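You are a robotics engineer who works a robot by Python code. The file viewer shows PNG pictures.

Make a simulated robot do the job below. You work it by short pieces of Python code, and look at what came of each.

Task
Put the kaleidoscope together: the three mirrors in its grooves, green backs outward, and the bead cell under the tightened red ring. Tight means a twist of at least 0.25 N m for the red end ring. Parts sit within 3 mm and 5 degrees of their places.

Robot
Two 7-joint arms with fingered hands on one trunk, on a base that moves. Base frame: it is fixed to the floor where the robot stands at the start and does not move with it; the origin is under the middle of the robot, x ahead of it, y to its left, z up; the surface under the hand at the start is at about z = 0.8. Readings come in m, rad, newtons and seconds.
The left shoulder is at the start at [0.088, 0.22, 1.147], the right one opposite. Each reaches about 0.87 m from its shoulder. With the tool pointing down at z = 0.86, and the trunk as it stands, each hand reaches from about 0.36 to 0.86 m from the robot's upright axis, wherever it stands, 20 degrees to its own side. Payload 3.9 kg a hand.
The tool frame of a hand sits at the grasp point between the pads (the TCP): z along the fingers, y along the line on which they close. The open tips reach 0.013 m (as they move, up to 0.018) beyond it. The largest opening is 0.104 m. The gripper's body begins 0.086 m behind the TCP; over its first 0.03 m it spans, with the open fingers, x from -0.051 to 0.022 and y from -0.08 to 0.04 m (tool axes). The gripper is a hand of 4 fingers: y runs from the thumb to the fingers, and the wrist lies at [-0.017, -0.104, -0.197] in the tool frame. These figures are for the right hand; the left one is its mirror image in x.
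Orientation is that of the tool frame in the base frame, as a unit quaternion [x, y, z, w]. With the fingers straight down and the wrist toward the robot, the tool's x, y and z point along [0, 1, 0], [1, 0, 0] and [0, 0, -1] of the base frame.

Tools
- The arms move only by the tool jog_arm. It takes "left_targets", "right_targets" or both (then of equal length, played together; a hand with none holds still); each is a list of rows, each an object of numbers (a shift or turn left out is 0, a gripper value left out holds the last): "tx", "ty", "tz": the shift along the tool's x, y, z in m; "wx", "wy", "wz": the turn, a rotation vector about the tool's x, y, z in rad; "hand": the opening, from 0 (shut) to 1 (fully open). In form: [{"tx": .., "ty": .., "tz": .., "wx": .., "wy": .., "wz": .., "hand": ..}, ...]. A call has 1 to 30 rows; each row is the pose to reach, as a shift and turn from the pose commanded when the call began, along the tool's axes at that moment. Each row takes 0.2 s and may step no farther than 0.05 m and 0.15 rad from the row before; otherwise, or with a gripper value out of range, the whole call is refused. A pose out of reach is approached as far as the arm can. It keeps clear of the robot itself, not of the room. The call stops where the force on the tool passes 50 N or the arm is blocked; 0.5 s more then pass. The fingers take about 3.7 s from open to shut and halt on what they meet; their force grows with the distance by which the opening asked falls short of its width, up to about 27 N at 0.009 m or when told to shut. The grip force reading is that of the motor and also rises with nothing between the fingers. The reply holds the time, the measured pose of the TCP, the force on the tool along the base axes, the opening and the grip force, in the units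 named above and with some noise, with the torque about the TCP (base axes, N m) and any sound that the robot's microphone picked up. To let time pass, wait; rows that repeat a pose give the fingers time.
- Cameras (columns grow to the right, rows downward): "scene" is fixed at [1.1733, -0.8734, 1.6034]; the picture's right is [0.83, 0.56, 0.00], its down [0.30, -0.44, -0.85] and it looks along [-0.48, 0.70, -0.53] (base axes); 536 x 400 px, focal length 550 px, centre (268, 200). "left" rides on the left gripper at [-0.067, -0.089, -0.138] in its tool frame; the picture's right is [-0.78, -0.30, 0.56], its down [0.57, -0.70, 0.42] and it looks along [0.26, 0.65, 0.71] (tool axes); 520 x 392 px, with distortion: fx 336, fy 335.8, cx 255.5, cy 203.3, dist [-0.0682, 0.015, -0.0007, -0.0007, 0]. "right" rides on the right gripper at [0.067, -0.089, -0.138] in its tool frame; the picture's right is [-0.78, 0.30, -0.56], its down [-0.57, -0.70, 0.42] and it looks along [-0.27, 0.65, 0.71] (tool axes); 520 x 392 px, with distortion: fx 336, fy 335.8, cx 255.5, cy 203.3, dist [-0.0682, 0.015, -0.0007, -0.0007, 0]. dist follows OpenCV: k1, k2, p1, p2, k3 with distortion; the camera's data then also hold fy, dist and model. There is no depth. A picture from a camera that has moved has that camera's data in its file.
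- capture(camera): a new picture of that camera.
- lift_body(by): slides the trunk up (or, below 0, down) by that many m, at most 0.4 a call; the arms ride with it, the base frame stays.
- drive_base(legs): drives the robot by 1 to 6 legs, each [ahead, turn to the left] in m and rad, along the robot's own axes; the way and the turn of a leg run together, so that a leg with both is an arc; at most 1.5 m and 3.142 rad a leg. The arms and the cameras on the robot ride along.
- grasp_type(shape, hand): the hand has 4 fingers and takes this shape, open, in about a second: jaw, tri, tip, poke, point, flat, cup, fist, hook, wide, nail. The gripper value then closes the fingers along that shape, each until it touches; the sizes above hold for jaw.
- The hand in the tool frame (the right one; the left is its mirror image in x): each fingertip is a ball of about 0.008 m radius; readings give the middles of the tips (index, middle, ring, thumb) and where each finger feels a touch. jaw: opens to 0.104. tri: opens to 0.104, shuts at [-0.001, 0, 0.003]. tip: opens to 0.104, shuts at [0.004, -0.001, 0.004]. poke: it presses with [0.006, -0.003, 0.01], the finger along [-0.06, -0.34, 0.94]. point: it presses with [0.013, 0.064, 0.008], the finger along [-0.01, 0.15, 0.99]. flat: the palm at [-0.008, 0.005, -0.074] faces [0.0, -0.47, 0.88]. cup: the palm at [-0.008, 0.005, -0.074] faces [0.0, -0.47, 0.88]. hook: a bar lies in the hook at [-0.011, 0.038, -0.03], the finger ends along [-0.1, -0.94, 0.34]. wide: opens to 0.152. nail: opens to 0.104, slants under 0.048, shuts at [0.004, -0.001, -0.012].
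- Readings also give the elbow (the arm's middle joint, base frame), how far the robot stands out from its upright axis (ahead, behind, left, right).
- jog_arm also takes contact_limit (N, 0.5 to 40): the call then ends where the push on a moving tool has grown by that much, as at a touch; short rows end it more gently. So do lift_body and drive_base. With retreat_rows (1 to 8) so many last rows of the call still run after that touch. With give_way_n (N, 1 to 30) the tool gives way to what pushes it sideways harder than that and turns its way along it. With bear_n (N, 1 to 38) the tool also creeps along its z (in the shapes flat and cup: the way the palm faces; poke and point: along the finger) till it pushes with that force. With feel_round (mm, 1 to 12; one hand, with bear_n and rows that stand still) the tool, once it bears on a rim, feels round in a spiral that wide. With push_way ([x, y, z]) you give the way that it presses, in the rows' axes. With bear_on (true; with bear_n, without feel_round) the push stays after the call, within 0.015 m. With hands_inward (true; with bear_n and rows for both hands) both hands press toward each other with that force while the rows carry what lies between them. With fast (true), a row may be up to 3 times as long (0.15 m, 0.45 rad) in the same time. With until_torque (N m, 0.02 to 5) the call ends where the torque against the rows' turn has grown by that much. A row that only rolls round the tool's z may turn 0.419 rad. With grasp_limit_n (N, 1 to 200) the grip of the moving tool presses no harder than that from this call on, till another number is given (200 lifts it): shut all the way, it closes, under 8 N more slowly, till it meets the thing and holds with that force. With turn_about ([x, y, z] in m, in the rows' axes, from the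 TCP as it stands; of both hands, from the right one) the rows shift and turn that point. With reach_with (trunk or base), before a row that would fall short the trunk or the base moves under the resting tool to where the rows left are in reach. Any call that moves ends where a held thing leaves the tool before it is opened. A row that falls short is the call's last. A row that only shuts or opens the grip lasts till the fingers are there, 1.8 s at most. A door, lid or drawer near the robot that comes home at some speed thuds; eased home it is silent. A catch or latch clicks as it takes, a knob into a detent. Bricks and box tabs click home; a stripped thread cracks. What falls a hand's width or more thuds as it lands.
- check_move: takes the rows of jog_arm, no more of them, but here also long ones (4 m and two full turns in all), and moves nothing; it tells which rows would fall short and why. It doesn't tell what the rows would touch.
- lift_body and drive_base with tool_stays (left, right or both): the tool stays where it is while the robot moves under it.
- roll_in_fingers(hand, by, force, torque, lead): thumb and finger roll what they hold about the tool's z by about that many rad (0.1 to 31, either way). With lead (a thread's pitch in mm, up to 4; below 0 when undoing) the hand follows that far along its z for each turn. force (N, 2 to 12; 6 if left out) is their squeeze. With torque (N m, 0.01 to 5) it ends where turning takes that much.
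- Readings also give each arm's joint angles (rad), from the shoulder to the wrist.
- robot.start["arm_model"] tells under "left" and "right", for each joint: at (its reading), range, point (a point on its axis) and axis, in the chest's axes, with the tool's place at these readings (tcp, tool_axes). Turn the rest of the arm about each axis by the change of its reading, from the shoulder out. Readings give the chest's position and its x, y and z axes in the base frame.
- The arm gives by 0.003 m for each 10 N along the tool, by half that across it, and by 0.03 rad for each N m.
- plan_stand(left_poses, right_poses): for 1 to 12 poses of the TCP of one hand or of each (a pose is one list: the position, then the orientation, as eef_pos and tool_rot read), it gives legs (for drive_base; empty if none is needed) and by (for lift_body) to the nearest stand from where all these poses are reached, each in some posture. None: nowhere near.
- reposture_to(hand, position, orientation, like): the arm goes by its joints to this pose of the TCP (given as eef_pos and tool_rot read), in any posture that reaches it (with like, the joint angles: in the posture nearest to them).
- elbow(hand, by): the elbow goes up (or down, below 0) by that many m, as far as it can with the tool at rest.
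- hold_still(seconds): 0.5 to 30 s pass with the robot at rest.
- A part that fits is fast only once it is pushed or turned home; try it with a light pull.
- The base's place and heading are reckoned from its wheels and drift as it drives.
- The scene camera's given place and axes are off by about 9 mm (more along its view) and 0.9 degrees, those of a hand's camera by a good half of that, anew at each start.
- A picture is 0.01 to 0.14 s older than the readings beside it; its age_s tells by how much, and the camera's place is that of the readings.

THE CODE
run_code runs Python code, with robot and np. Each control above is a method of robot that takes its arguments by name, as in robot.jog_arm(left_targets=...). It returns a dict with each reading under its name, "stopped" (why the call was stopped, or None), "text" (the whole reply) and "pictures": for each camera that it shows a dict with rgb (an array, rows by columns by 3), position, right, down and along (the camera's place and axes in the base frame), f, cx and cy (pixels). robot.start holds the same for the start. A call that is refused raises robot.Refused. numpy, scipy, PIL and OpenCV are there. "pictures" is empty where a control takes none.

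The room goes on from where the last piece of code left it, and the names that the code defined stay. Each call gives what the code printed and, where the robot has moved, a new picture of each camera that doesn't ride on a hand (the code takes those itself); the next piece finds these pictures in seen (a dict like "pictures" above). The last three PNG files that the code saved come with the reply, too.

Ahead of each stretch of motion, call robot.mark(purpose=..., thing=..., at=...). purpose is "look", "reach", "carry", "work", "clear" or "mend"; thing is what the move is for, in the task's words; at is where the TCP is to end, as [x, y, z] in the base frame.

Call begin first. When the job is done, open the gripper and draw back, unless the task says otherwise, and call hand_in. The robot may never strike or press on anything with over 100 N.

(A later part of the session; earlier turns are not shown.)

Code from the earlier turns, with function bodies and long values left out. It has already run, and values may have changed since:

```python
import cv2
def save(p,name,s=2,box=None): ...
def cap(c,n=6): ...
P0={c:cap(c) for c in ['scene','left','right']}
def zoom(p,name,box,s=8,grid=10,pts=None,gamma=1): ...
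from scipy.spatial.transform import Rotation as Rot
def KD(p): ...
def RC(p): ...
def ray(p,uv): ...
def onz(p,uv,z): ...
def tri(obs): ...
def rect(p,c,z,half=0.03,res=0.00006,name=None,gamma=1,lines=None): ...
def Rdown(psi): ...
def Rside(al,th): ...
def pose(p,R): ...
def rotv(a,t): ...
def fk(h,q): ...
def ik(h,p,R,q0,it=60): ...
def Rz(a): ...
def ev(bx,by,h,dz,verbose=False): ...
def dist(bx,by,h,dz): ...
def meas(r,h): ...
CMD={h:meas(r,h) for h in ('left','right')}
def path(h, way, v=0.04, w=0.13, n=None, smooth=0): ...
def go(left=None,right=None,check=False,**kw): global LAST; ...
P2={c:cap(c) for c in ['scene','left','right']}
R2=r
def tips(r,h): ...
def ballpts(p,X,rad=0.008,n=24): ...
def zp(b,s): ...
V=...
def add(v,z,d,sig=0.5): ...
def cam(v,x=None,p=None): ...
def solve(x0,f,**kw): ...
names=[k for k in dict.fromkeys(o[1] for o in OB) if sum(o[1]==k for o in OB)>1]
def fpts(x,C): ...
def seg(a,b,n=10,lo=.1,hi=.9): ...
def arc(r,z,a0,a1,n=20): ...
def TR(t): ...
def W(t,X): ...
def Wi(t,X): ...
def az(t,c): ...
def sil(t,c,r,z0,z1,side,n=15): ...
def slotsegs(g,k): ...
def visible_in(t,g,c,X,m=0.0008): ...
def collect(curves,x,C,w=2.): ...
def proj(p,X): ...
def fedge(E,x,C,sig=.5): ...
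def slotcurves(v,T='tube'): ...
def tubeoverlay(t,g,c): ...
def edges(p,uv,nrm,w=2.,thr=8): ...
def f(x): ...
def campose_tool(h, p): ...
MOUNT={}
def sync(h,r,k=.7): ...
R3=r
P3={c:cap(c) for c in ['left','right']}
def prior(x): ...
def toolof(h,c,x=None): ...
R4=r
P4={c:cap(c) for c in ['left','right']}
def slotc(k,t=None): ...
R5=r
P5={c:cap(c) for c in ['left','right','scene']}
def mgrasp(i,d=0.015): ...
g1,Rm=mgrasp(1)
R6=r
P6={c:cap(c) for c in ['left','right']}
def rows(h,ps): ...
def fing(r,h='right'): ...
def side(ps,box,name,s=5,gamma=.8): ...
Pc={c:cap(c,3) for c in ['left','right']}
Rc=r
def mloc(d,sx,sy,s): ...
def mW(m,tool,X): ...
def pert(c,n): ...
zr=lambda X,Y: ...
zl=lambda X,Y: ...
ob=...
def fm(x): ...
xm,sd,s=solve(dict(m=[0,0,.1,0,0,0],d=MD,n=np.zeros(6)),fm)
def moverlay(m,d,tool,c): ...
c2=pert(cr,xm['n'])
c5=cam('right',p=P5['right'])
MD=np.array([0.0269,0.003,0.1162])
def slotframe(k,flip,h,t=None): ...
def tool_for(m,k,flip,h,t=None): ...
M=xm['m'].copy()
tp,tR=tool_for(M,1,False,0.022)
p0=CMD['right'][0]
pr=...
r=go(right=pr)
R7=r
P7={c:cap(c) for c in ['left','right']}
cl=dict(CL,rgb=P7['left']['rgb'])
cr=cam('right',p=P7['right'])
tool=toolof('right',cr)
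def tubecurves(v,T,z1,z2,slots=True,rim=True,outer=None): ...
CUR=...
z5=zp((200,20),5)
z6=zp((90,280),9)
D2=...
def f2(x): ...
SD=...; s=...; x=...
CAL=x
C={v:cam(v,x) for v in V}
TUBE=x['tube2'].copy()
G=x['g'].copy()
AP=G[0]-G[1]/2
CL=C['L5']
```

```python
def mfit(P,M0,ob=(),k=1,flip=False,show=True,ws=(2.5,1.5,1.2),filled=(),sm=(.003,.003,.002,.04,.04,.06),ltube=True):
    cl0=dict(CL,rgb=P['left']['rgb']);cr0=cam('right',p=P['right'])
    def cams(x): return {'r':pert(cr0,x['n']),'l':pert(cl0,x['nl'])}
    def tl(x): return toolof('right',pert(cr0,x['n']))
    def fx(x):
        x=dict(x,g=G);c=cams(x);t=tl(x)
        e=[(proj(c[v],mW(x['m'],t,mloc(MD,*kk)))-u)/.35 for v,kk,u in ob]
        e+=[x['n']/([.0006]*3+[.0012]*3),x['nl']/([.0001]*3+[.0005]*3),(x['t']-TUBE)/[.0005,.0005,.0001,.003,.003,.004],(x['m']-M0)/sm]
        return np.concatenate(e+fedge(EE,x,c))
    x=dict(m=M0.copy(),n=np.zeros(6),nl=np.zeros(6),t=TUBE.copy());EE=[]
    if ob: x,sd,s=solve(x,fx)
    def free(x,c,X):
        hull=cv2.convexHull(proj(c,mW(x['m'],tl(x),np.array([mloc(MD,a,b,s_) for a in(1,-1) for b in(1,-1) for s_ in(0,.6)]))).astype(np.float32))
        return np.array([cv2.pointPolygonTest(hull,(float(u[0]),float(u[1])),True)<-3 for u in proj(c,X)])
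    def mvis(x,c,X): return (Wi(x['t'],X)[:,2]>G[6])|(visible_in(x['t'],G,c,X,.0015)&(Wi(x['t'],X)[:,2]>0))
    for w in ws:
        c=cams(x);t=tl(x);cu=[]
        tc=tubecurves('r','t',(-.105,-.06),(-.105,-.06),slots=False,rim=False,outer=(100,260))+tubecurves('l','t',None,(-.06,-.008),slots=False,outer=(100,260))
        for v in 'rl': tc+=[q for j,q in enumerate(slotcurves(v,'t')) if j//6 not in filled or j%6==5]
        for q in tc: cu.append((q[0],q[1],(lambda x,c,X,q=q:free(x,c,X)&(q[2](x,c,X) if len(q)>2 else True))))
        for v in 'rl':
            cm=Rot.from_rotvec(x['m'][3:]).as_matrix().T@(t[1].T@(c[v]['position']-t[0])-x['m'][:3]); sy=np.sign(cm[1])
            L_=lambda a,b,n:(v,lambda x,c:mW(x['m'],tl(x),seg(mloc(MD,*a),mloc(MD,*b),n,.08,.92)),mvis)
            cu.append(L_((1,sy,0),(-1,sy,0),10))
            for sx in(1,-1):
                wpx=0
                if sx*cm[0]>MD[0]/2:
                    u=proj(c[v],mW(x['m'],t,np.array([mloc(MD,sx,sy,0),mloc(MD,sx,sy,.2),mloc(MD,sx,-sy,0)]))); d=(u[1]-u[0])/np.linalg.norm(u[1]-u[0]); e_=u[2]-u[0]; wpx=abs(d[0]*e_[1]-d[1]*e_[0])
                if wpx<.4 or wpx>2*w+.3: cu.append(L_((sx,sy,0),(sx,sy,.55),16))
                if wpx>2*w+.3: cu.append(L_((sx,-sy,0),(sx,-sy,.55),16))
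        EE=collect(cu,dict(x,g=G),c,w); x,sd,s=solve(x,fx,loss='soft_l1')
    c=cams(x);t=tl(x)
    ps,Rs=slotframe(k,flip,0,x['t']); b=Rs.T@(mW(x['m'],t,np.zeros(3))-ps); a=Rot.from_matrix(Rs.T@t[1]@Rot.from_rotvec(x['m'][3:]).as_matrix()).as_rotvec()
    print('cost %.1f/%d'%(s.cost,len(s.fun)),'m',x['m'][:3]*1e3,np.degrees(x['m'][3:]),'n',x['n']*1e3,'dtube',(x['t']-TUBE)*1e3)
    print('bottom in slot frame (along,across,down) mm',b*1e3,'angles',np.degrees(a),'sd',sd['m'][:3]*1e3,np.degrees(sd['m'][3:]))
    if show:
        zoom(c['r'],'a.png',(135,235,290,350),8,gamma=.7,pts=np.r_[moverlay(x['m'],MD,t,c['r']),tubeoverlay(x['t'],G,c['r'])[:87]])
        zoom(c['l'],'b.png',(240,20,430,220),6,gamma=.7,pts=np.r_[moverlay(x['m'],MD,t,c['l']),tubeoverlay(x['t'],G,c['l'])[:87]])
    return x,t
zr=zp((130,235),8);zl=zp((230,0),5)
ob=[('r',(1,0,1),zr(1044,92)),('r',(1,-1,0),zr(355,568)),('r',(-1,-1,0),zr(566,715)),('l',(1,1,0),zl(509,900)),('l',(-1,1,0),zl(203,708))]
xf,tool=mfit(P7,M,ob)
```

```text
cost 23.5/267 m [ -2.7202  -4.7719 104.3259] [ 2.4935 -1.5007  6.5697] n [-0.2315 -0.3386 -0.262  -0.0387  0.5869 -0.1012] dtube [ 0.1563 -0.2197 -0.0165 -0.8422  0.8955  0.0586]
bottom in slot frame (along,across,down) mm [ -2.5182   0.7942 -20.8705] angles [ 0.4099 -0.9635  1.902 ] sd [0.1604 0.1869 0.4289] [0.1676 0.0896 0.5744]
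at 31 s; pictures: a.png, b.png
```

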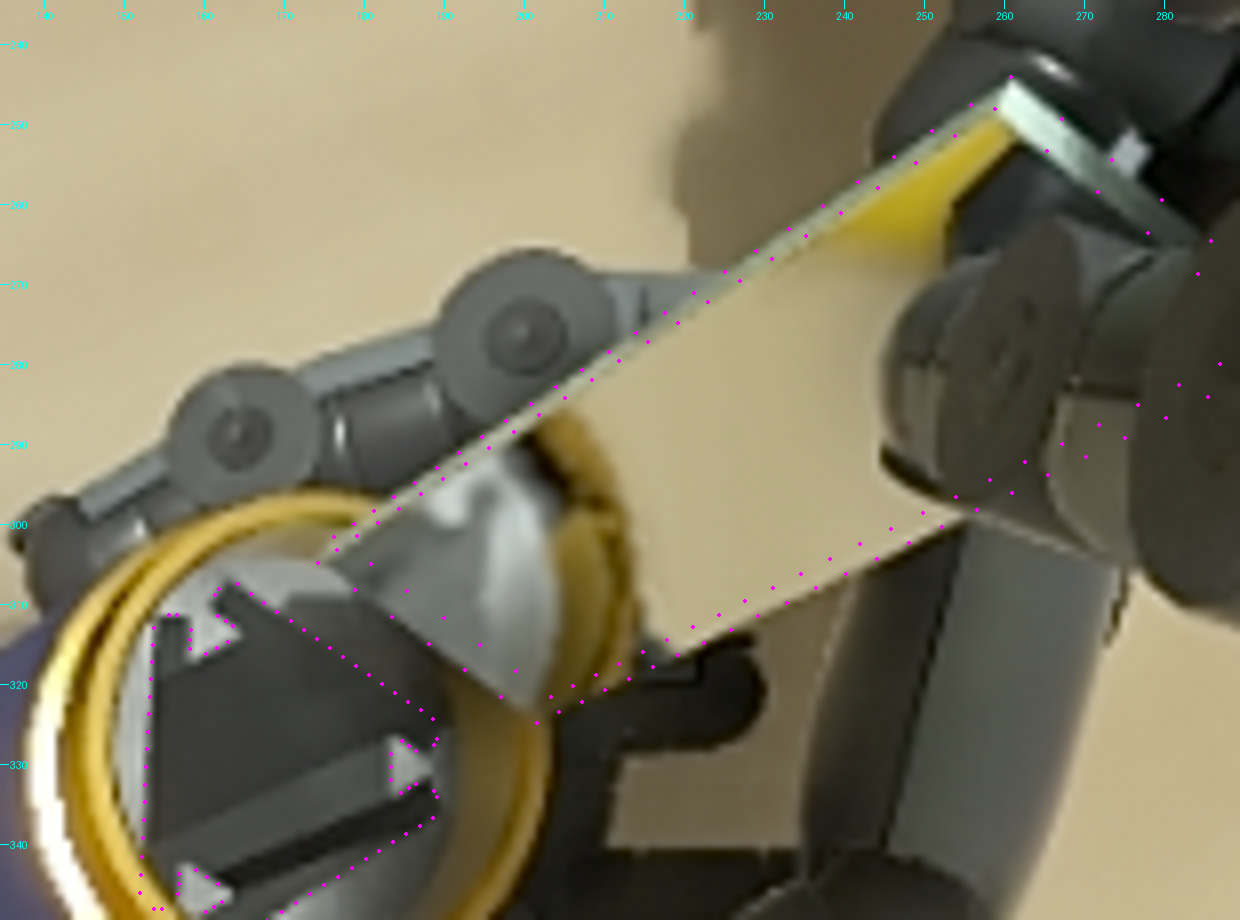

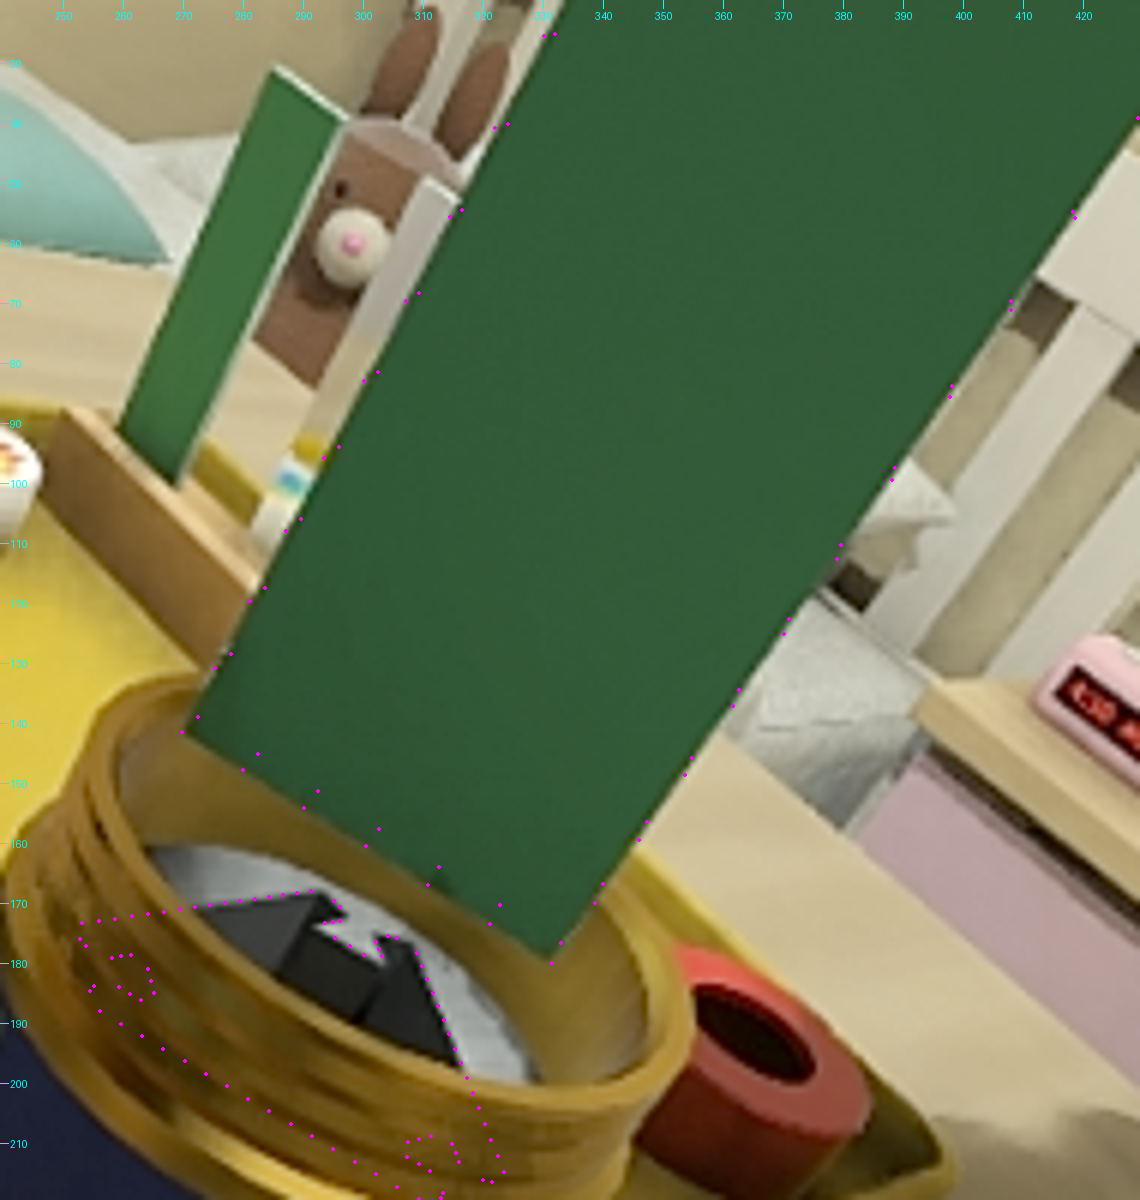

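```python
def corr(xf,tool,k,flip,h,off=(0,0)):
    tp,tR=tool_for(xf['m'],k,flip,h,xf['t']); p0,R0=CMD['right']
    tp=tp+slotframe(k,flip,0)[1]@[off[0],off[1],0]
    return p0+(tp-tool[0]),tR@tool[1].T@R0
tp,tR=corr(xf,tool,1,False,0.003)
pr=[(tp+[0,0,d],tR,0.) for d in(.014,.009,.004,0)]
robot.mark(purpose='carry',thing='first mirror',at=(tp-[0,0,0.078]).tolist())
r=go(right=pr,contact_limit=3);fing(r)
P8={c:cap(c) for c in ['left','right']}
xf,tool=mfit(P8,xf['m'],[('r',(1,0,1),zr(1044,92))],sm=(.002,.002,.0005,.02,.02,.03))
```

```text
right stop: None pos [0.5673 0.0236 1.0349] err [ 0.0013 -0.0011 -0.0014] rot err [-0.0063  0.0025 -0.002 ] F [0.0, 0.0, 0.6] T [-0.03, 0.0, 0.01] open 0.0 grip 14.9 t 32.5
[[0.0073, 0.0081, 0.0035], [-0.0113, 0.0045, 0.0027], [-0.0296, -0.0039, -0.0643], [-0.0002, -0.0079, 0.0022]] [[0.008, 0.0021, 0.003], [-0.0111, -0.0005, 0.0027], None, [-0.0009, -0.0019, 0.0031]] None []
cost 16.8/173 m [ -2.7685  -4.8904 104.0027] [ 2.5522 -1.5188  5.8446] n [ 0.5577 -1.0531  0.1816 -0.7383  0.0566 -0.3791] dtube [ 0.0916 -0.0882 -0.0124 -1.2319  0.9009  2.0089]
bottom in slot frame (along,across,down) mm [-0.5034 -1.4916 -4.1876] angles [ 0.2443 -0.2367 -0.5805] sd [0.1726 0.2031 0.4432] [0.1781 0.1056 0.8065]
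at 32 s; pictures: scene, a.png, b.png
```

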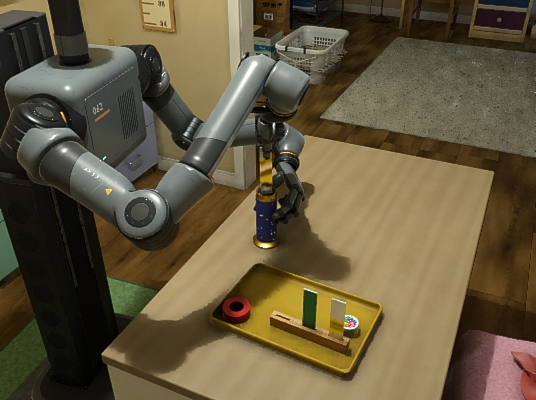

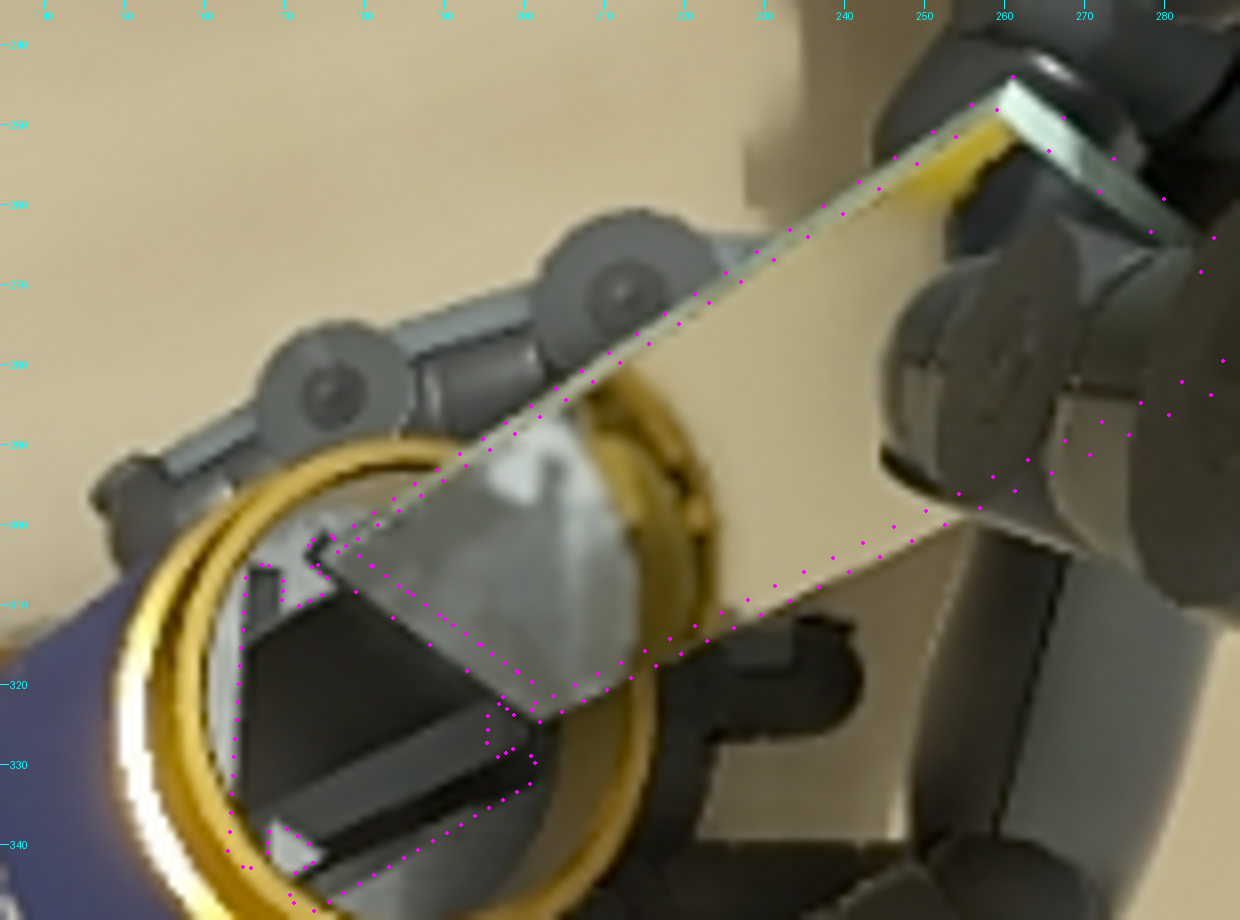

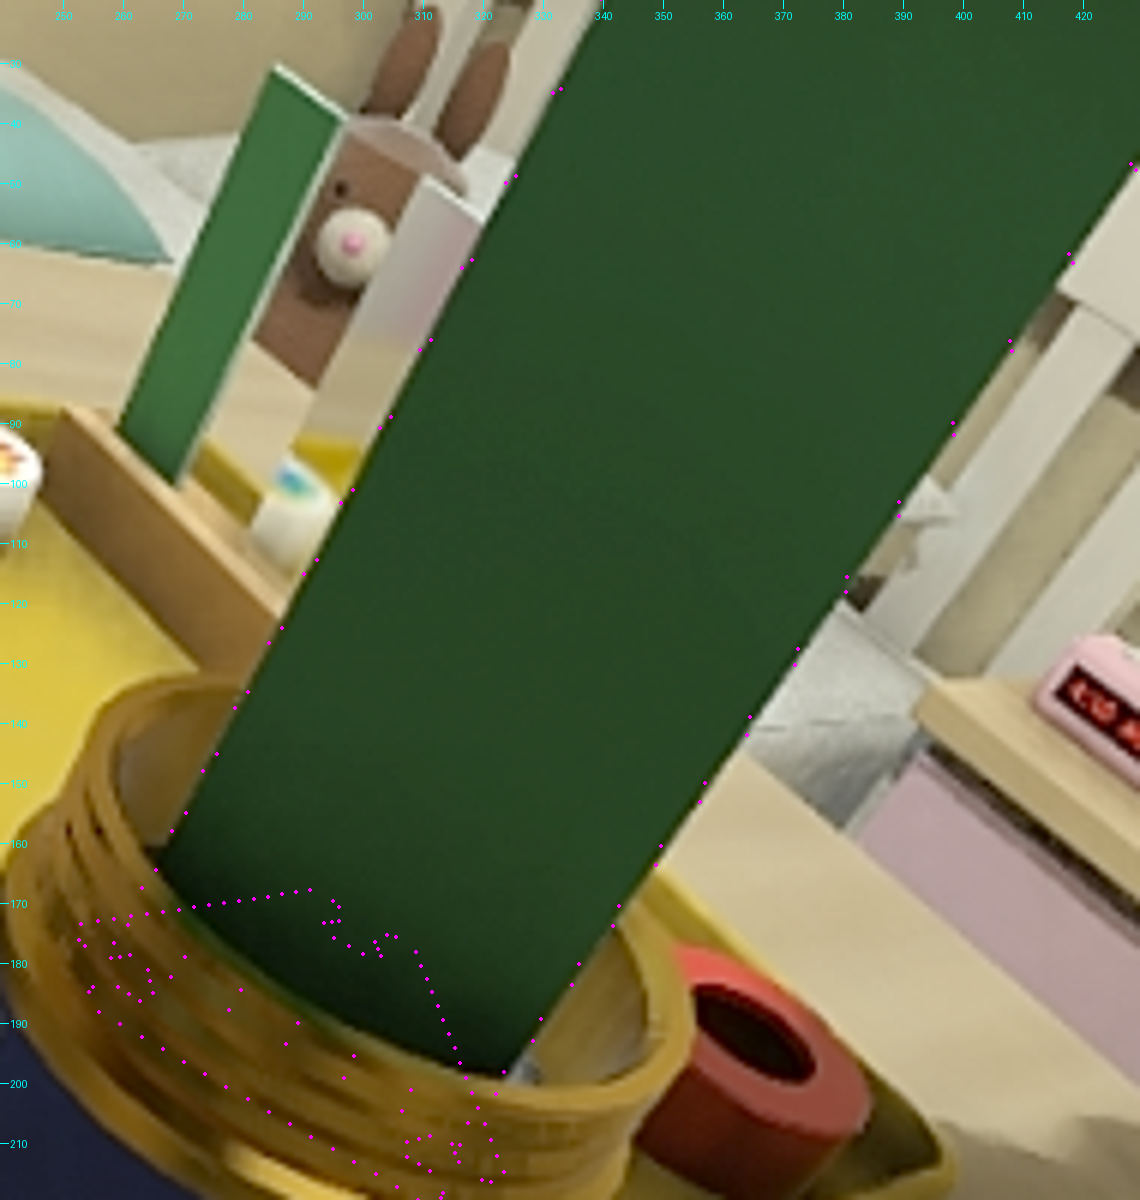

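```python
def withread(P,r):
    # average the picture's camera pose with the one from the readings (independent noise)
    p=dict(P['right']); a,R=meas(r,'right'); t,M_=MOUNT['right']
    p['position']=(p['position']+a+R@t)/2
    p['right'],p['down'],p['along']=Rot.from_matrix([RC(p),M_@R.T]).mean([.65,.35]).as_matrix()
    return dict(P,right=p)
Ms=[RC(P['right'])@meas(r_,'right')[1] for P,r_ in((P0,robot.start),(P2,R2),(P3,R3),(P4,R4),(P5,R5),(P6,R6),(Pc,Rc),(P7,R7),(P8,r))]
MOUNT['right']=(MOUNT['right'][0],Rot.from_matrix(Ms).mean().as_matrix())
print(np.array([meas(r_,'right')[1].T@(P['right']['position']-meas(r_,'right')[0]) for P,r_ in((P0,robot.start),(P2,R2),(P3,R3),(P4,R4),(P5,R5),(P6,R6),(Pc,Rc),(P7,R7),(P8,r))]))
x7,t7=mfit(withread(P7,R7),M,ob,show=False)
SMT=(.0001,.0001,.0001,.001,.001,.003)
xf,tool=mfit(withread(P8,r),x7['m'],sm=SMT,show=False)
print(R7['right_joint angles'],r['right_joint angles'])
def slide(xf,tool,k,flip,h,gain=1):
    b=mW(xf['m'],tool,np.zeros(3)); return CMD['right'][0]+(slotframe(k,flip,h,xf['t'])[0]-b)*[gain,gain,1],CMD['right'][1]
tp,tR=slide(xf,tool,1,False,0.0018)
print(tp-CMD['right'][0])
r=go(right=[(tp,tR,0.)],contact_limit=2);print(r['right_joint angles'])
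P9={c:cap(c) for c in ['left','right']}
xf,tool=mfit(withread(P9,r),x7['m'],sm=SMT)
```

```text
[[ 0.0669 -0.0878 -0.1381]
 [ 0.0675 -0.0885 -0.1372]
 [ 0.0661 -0.0889 -0.1377]
 [ 0.0661 -0.089  -0.1376]
 [ 0.0681 -0.0901 -0.1372]
 [ 0.0667 -0.0886 -0.1383]
 [ 0.0679 -0.0878 -0.138 ]
 [ 0.0673 -0.0878 -0.1382]
 [ 0.0672 -0.0865 -0.1387]]
cost 23.8/267 m [ -2.5331  -4.7662 104.3809] [ 2.5194 -1.4705  6.4817] n [-0.6389 -0.1957 -0.0828  0.0231  1.1025 -0.0307] dtube [ 0.1799 -0.2332 -0.023  -0.7289  0.9268  0.1342]
bottom in slot frame (along,across,down) mm [ -2.5241   0.7855 -20.8643] angles [ 0.3988 -0.9764  1.8413] sd [0.1549 0.1804 0.4055] [0.1663 0.0893 0.574 ]
cost 16.6/171 m [ -2.547   -4.7671 104.3667] [ 2.5168 -1.4781  6.4578] n [-0.241  -0.2063  0.5683  0.1572  0.0944 -0.089 ] dtube [ 0.1488 -0.1588 -0.0227 -1.0863  1.1179  2.2475]
bottom in slot frame (along,across,down) mm [-0.4878 -1.3081 -3.7216] angles [ 0.2219 -0.197   0.0615] sd [0.0769 0.0744 0.0984] [0.0562 0.0524 0.1708]
[1.119, 0.548, -0.553, 1.829, 1.792, -1.669, -0.585] [1.093, 0.541, -0.569, 1.815, 1.792, -1.672, -0.634]
[-0.0012  0.0007 -0.0019]
right stop: None pos [0.5647 0.026  1.0336] err [-0.      0.0006 -0.0008] rot err [-0.0063  0.0025 -0.002 ] F [-0.8, 0.1, 0.1] T [-0.02, 0.04, -0.01] open 0.0 grip 14.7 t 33.0
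[1.091, 0.538, -0.574, 1.819, 1.787, -1.669, -0.632]
cost 14.6/176 m [ -2.5713  -4.7754 104.3599] [ 2.5117 -1.4647  6.4849] n [ 0.5193 -0.4367  0.1158 -0.0931  0.0475 -0.3922] dtube [ 0.1419 -0.1395 -0.0138 -2.6914 -0.495   2.203 ]
bottom in slot frame (along,across,down) mm [-0.2813  0.3468 -1.493 ] angles [ 0.1225 -0.1852  0.1125] sd [0.0803 0.0741 0.0998] [0.057  0.0529 0.168 ]
at 33 s; pictures: scene, a.png, b.png
```

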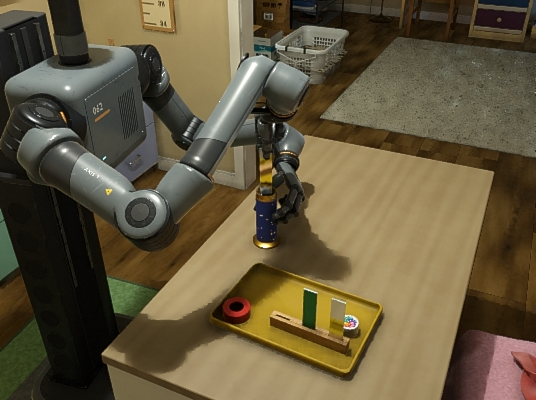

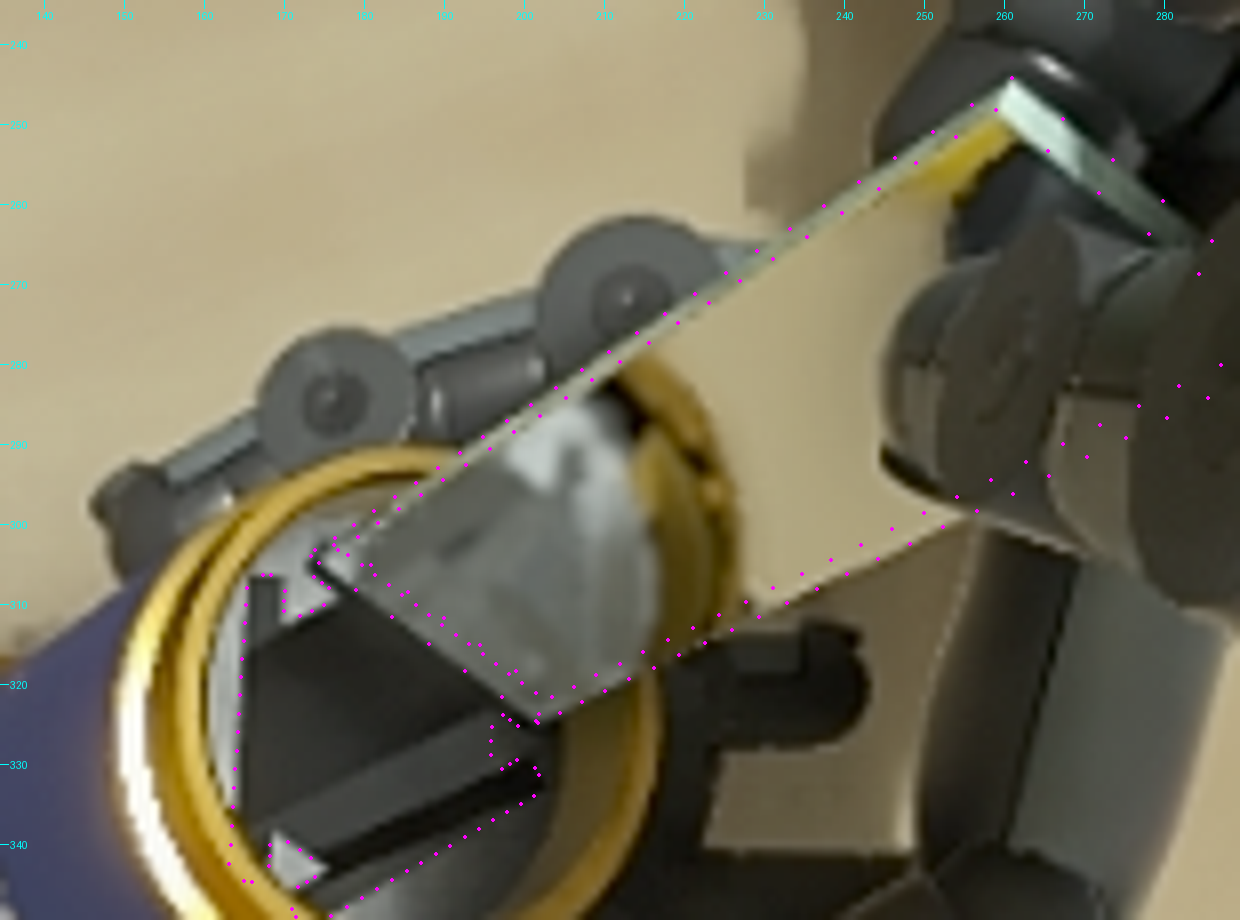

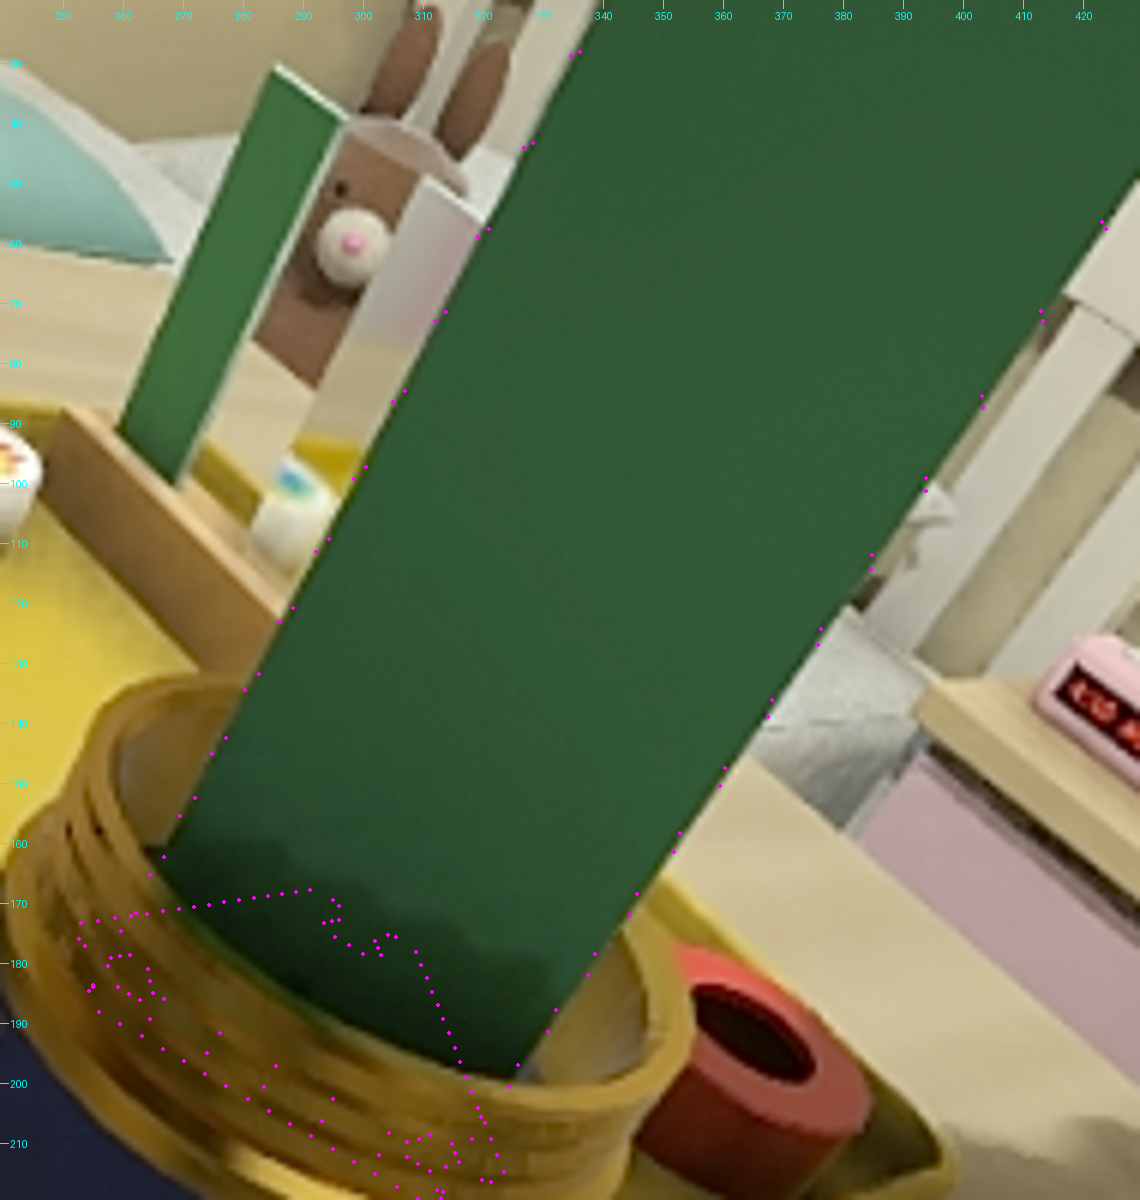

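```python
tp,tR=slide(xf,tool,1,False,0.001)
r=go(right=[(tp-[0,0,d],tR,0.) for d in(0,.001,.002,.0035,.0055,.008)],contact_limit=2);fing(r)
P10={c:cap(c) for c in ['left','right']}
xf,tool=mfit(withread(P10,r),x7['m'],sm=SMT)
side([P9['right'],P10['right']],(150,235,290,350),'c.png',5,.7)
```

```text
right stop: None pos [0.565  0.025  1.0252] err [ 0.0003  0.     -0.0007] rot err [-0.0063  0.0025 -0.002 ] F [-0.2, 0.4, 0.6] T [0.0, -0.02, 0.01] open 0.0 grip 15.1 t 34.5
[[0.0073, 0.0081, 0.0035], [-0.0113, 0.0045, 0.0027], [-0.0296, -0.0039, -0.0643], [-0.0002, -0.0079, 0.0022]] [[0.0079, 0.0022, 0.0033], [-0.0111, 0.0002, 0.0031], None, [-0.001, -0.0021, 0.0027]] None []
cost 15.7/143 m [ -2.5417  -4.8091 104.3789] [ 2.5139 -1.4869  6.4753] n [-0.0164 -0.1282  0.4292  0.5504 -0.3024 -0.1523] dtube [-0.0035 -0.005  -0.0452 -1.8731  0.4947  1.9306]
bottom in slot frame (along,across,down) mm [-0.0901 -0.0959  6.9   ] angles [ 0.2098 -0.1837  0.1963] sd [0.0803 0.0984 0.1   ] [0.0568 0.057  0.1706]
at 35 s; pictures: scene, a.png, b.png, c.png
```

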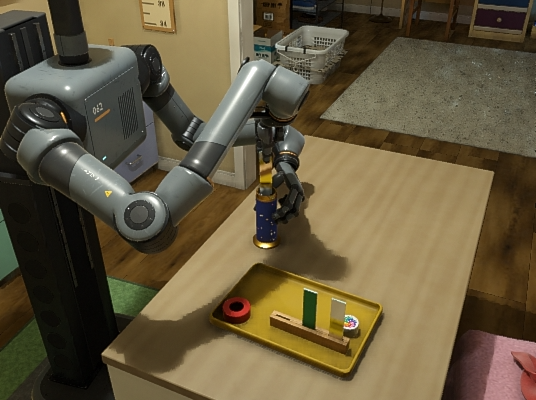

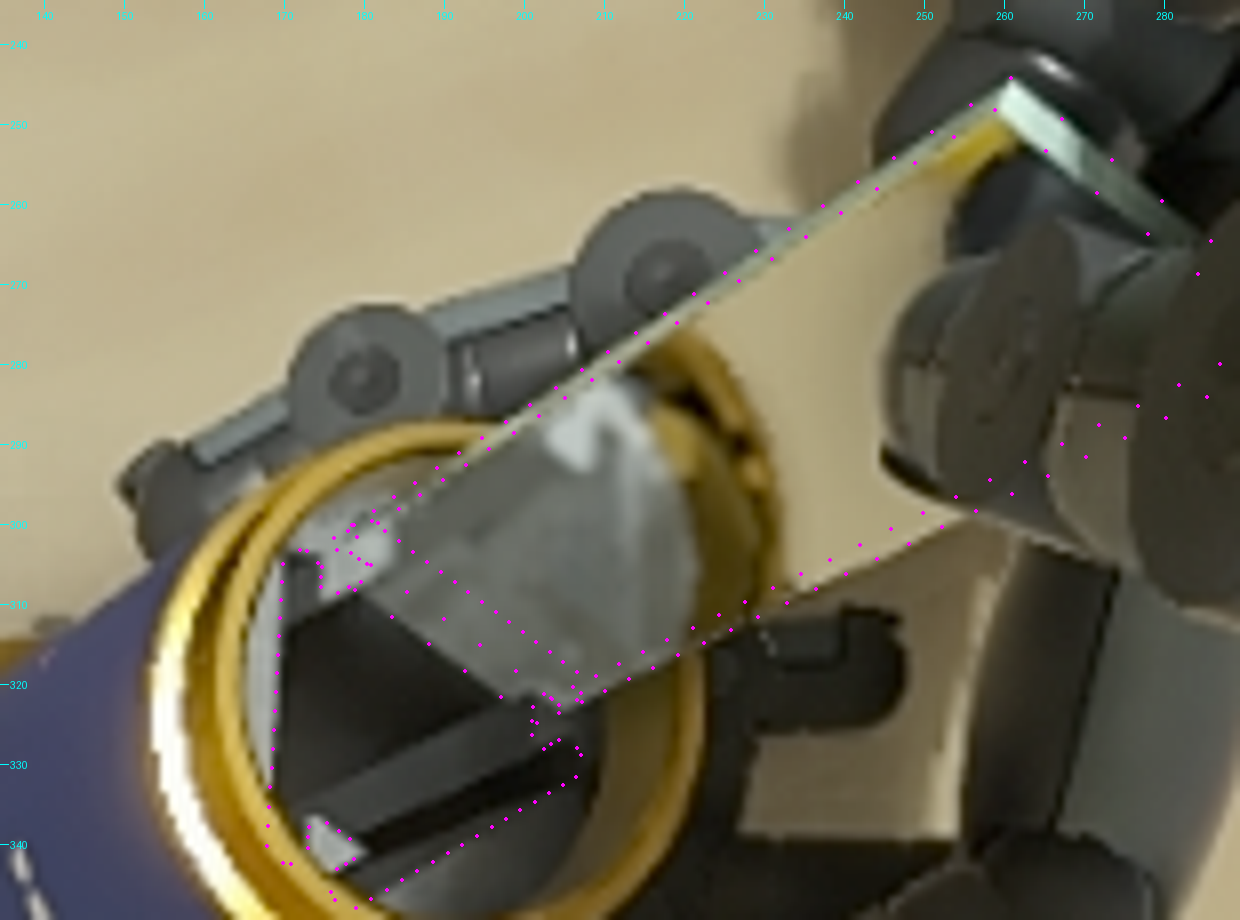

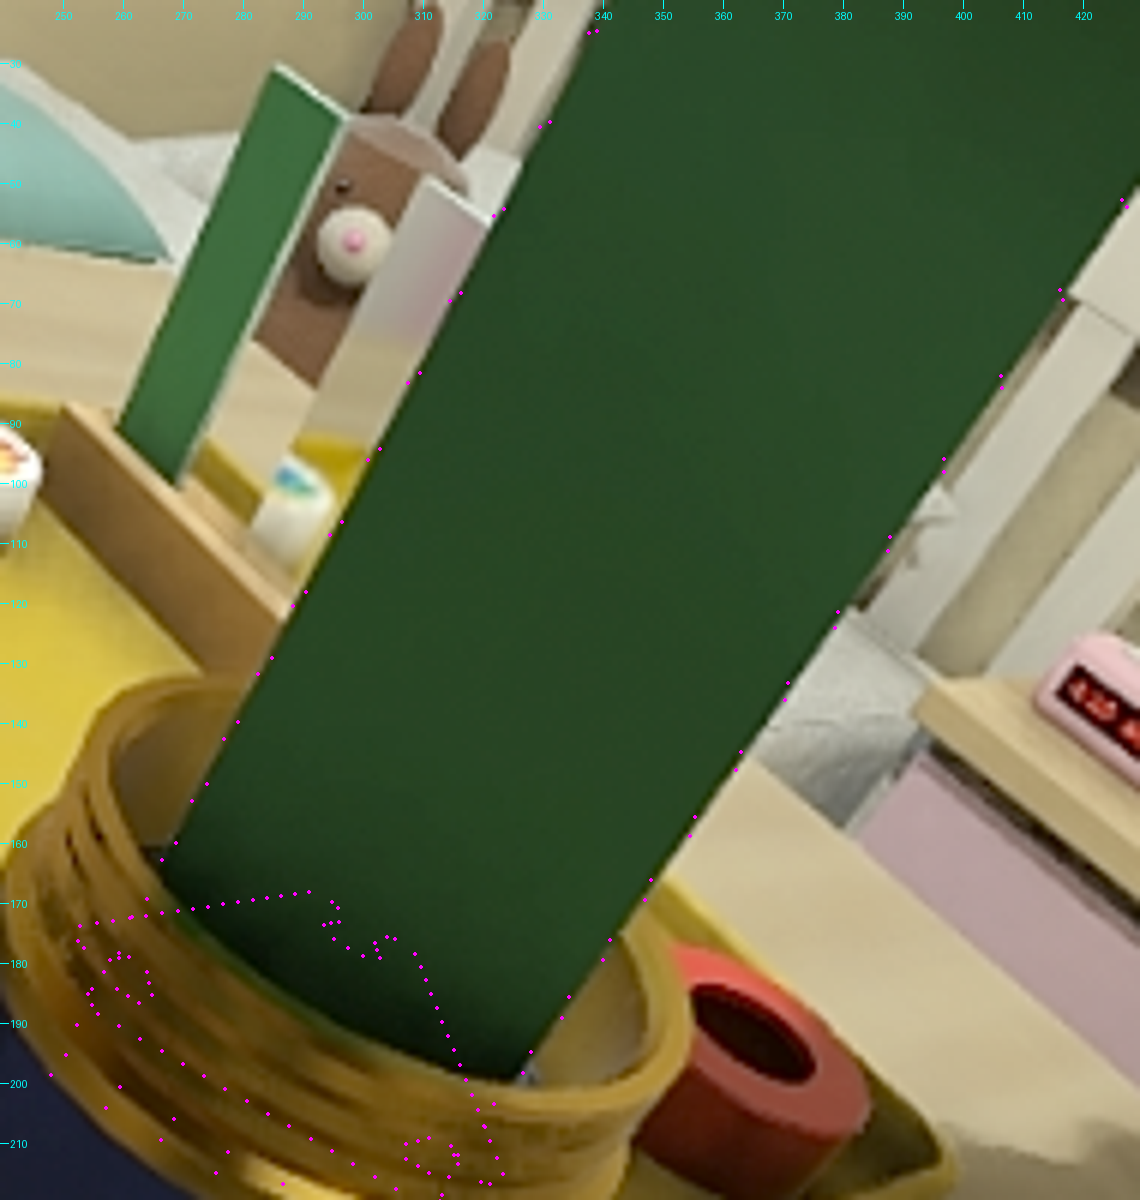

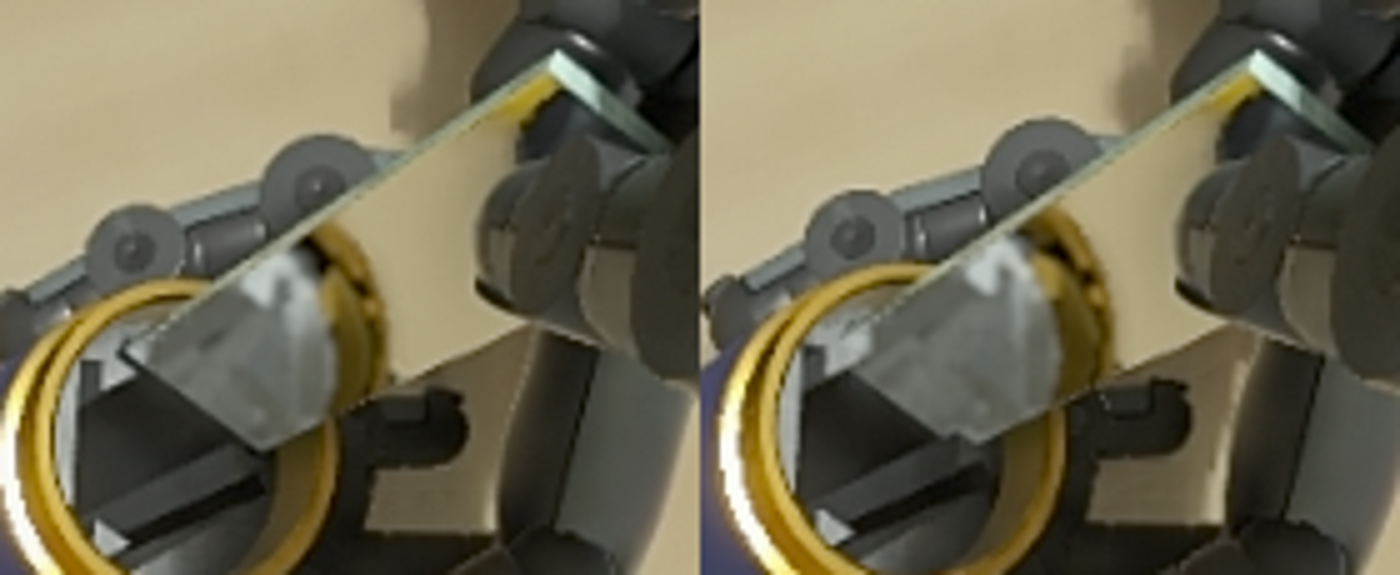

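```python
def down_rows(xf,tool,k,flip,zend=0.9558):
    # bring the mirror's gripped end over the groove while going down
    top=mW(xf['m'],tool,mloc(MD,0,0,0.8)); e=slotframe(k,flip,0.015,xf['t'])[0]-top; e[2]=zend-tool[0][2]
    p0,R0=CMD['right']; print('move',e)
    return [(p0+e*t,R0,0.) for t in np.linspace(0,1,15)[1:]]
r=go(right=down_rows(xf,tool,1,False),contact_limit=3);fing(r)
Pa={c:cap(c,2) for c in ['left','right']}
if not r['stopped']:
    robot.mark(purpose='clear',thing='first mirror',at=CMD['right'][0].tolist())
    r=go(right=[(*CMD['right'],0.13)]);fing(r)
Pb={c:cap(c) for c in ['left','right']}
print(r['text'][-400:])
side([Pa['right'],Pb['right']],(180,215,320,345),'a.png',5,.7)
side([Pa['left'],Pb['left']],(230,20,430,240),'b.png',3.5,.7)
```

```text
move [ 0.0003 -0.0001 -0.0698]
right stop: None pos [0.566  0.0246 0.9547] err [ 0.0009 -0.0002 -0.0013] rot err [-0.0063  0.0025 -0.002 ] F [-0.4, -0.6, 0.2] T [-0.05, 0.0, 0.03] open 0.0003 grip 15.7 t 38.0
[[0.0073, 0.0081, 0.0035], [-0.0118, 0.0064, 0.0032], [-0.0296, -0.0039, -0.0643], [-0.0002, -0.0079, 0.0022]] [[0.0078, 0.0027, 0.0029], [-0.0111, 0.0005, 0.0029], None, [-0.0009, -0.0016, 0.0017]] None []
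right stop: None pos [0.5664 0.0246 0.9547] err [ 0.0013 -0.0002 -0.0013] rot err [-0.0063  0.0025 -0.002 ] F [-0.1, -1.2, 0.2] T [0.01, -0.02, -0.01] open 0.0149 grip 0.0 t 39.4
[[0.0078, 0.0154, 0.0036], [-0.0114, 0.0133, 0.0044], [-0.0297, -0.0071, -0.0546], [-0.0005, -0.0149, 0.0022]] None [-0.05, 0.1, -0.11] []
.672, 1.845, 1.691, -1.574, -0.733]
right_elbow: [0.561, -0.3542, 1.0231]
right joints allow a turn about the tool's z of: [3.316, -2.443]
trunk travel left (down, up): [-0.589, 0.351]
robot x, y, heading: [0.1409, -0.1591, 0.321]
stands out: [0.584, 0.235, 0.435, 0.387]
chest position: [0.1405, -0.1599, 1.1408]
chest axes: [[0.9489, 0.3155, -0.0002], [-0.3155, 0.9489, 0.0], [0.0002, 0.0001, 1.0]]
at 39 s; pictures: scene, a.png, b.png
```

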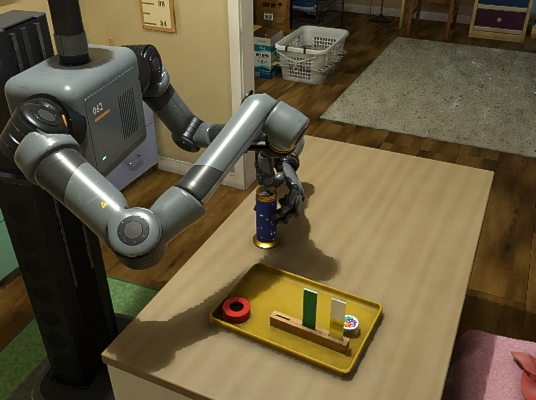

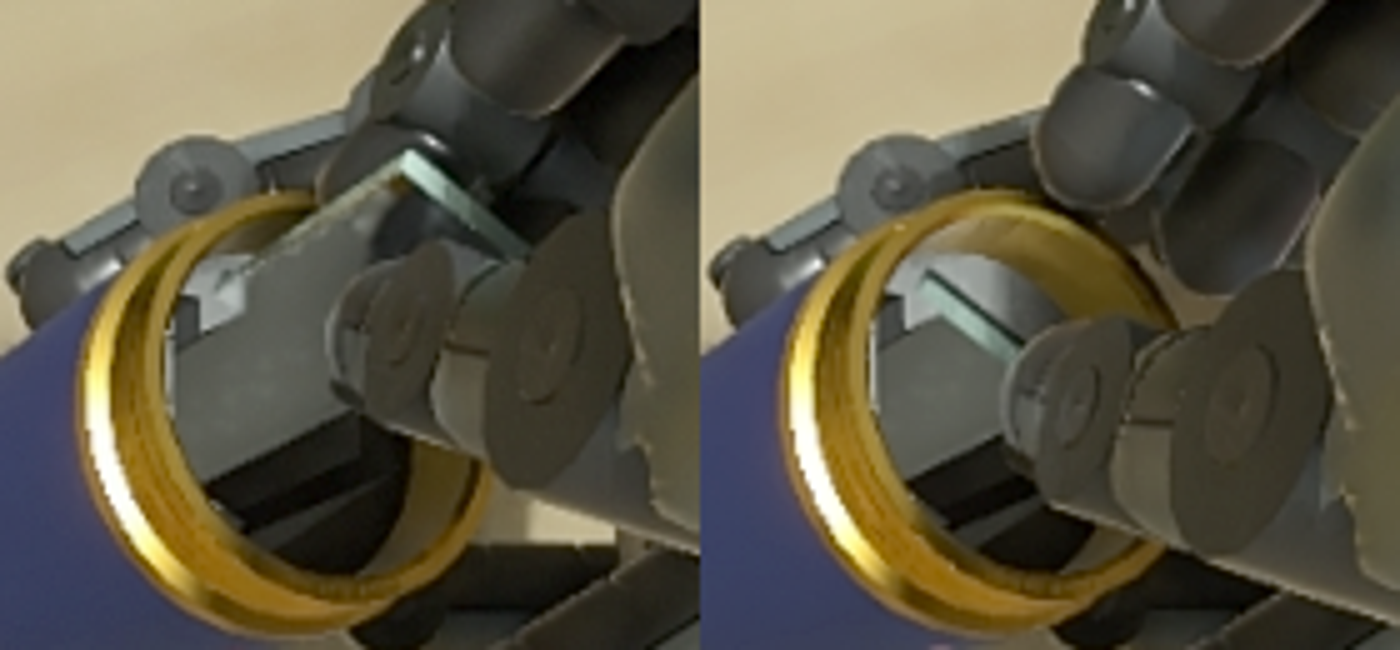

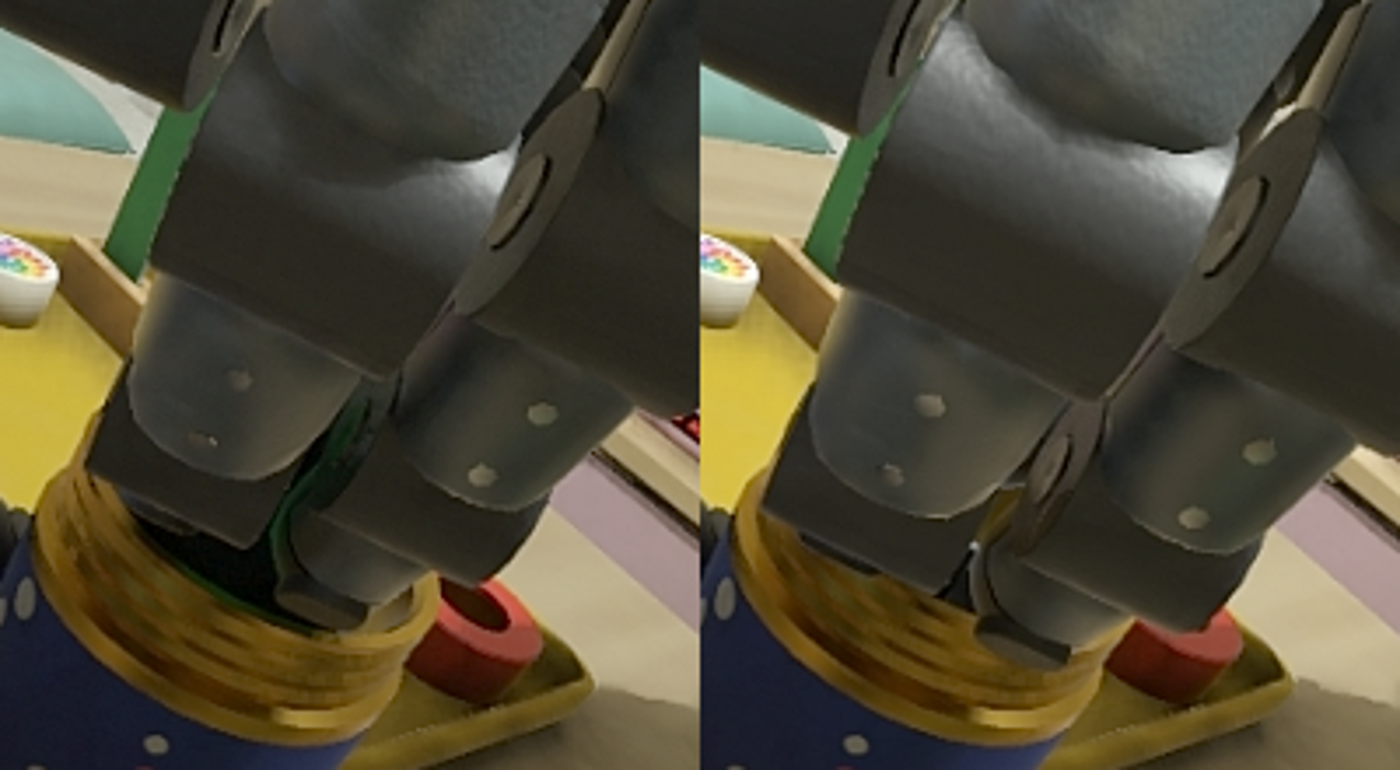

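```python
def mgrasp(i,d=0.015):
    c=(CAL['m%da'%i]+CAL['m%db'%i])/2; R=Rdown(95.9)@Rot.from_rotvec(np.radians([2,0,3.5])).as_matrix().T
    return c+[0,0,-d]-R@[-0.001,-0.0006,0.0036],R
g2,Rm=mgrasp(2);p0,R0=CMD['right']
pr=path('right',[(p0+[0.003,-0.003,0.03],R0,0.2),(g2+[-0.03,0.025,0.075],Rm,0.22),(g2+[0,0,0.045],Rm,0.22),(g2,Rm,0.22)],v=0.028,smooth=.7)
robot.mark(purpose='reach',thing='second mirror',at=g2.tolist())
r=go(right=pr)
Pa={c:cap(c) for c in ['left','right']}
cr=cam('right',p=withread(Pa,r)['right'])
allp=np.array([CAL[k] for k in names if k[0] in 'mrc'])
zoom(cr,'b.png',(110,200,390,380),5,gamma=.8,pts=np.r_[proj(cr,allp)])
zoom(Pa['left'],'a.png',(200,0,400,260),4,gamma=.7,pts=np.r_[tubeoverlay(TUBE,G,CL),proj(CL,allp)])
p,R=toolof('right',cr);print(R.T@(CAL['m2a']-p),R.T@(CAL['m2b']-p))
```

```text
right stop: None pos [ 0.8167 -0.1964  0.9094] err [ 0.0003 -0.0003 -0.002 ] rot err [-0.003   0.002  -0.0019] F [1.1, 0.4, -0.4] T [0.03, 0.02, 0.03] open 0.0237 grip 0.0 t 42.9
[ 0.0127  0.0013 -0.0129] [-0.0146  0.0001 -0.0129]
at 43 s; pictures: scene, b.png, a.png
```

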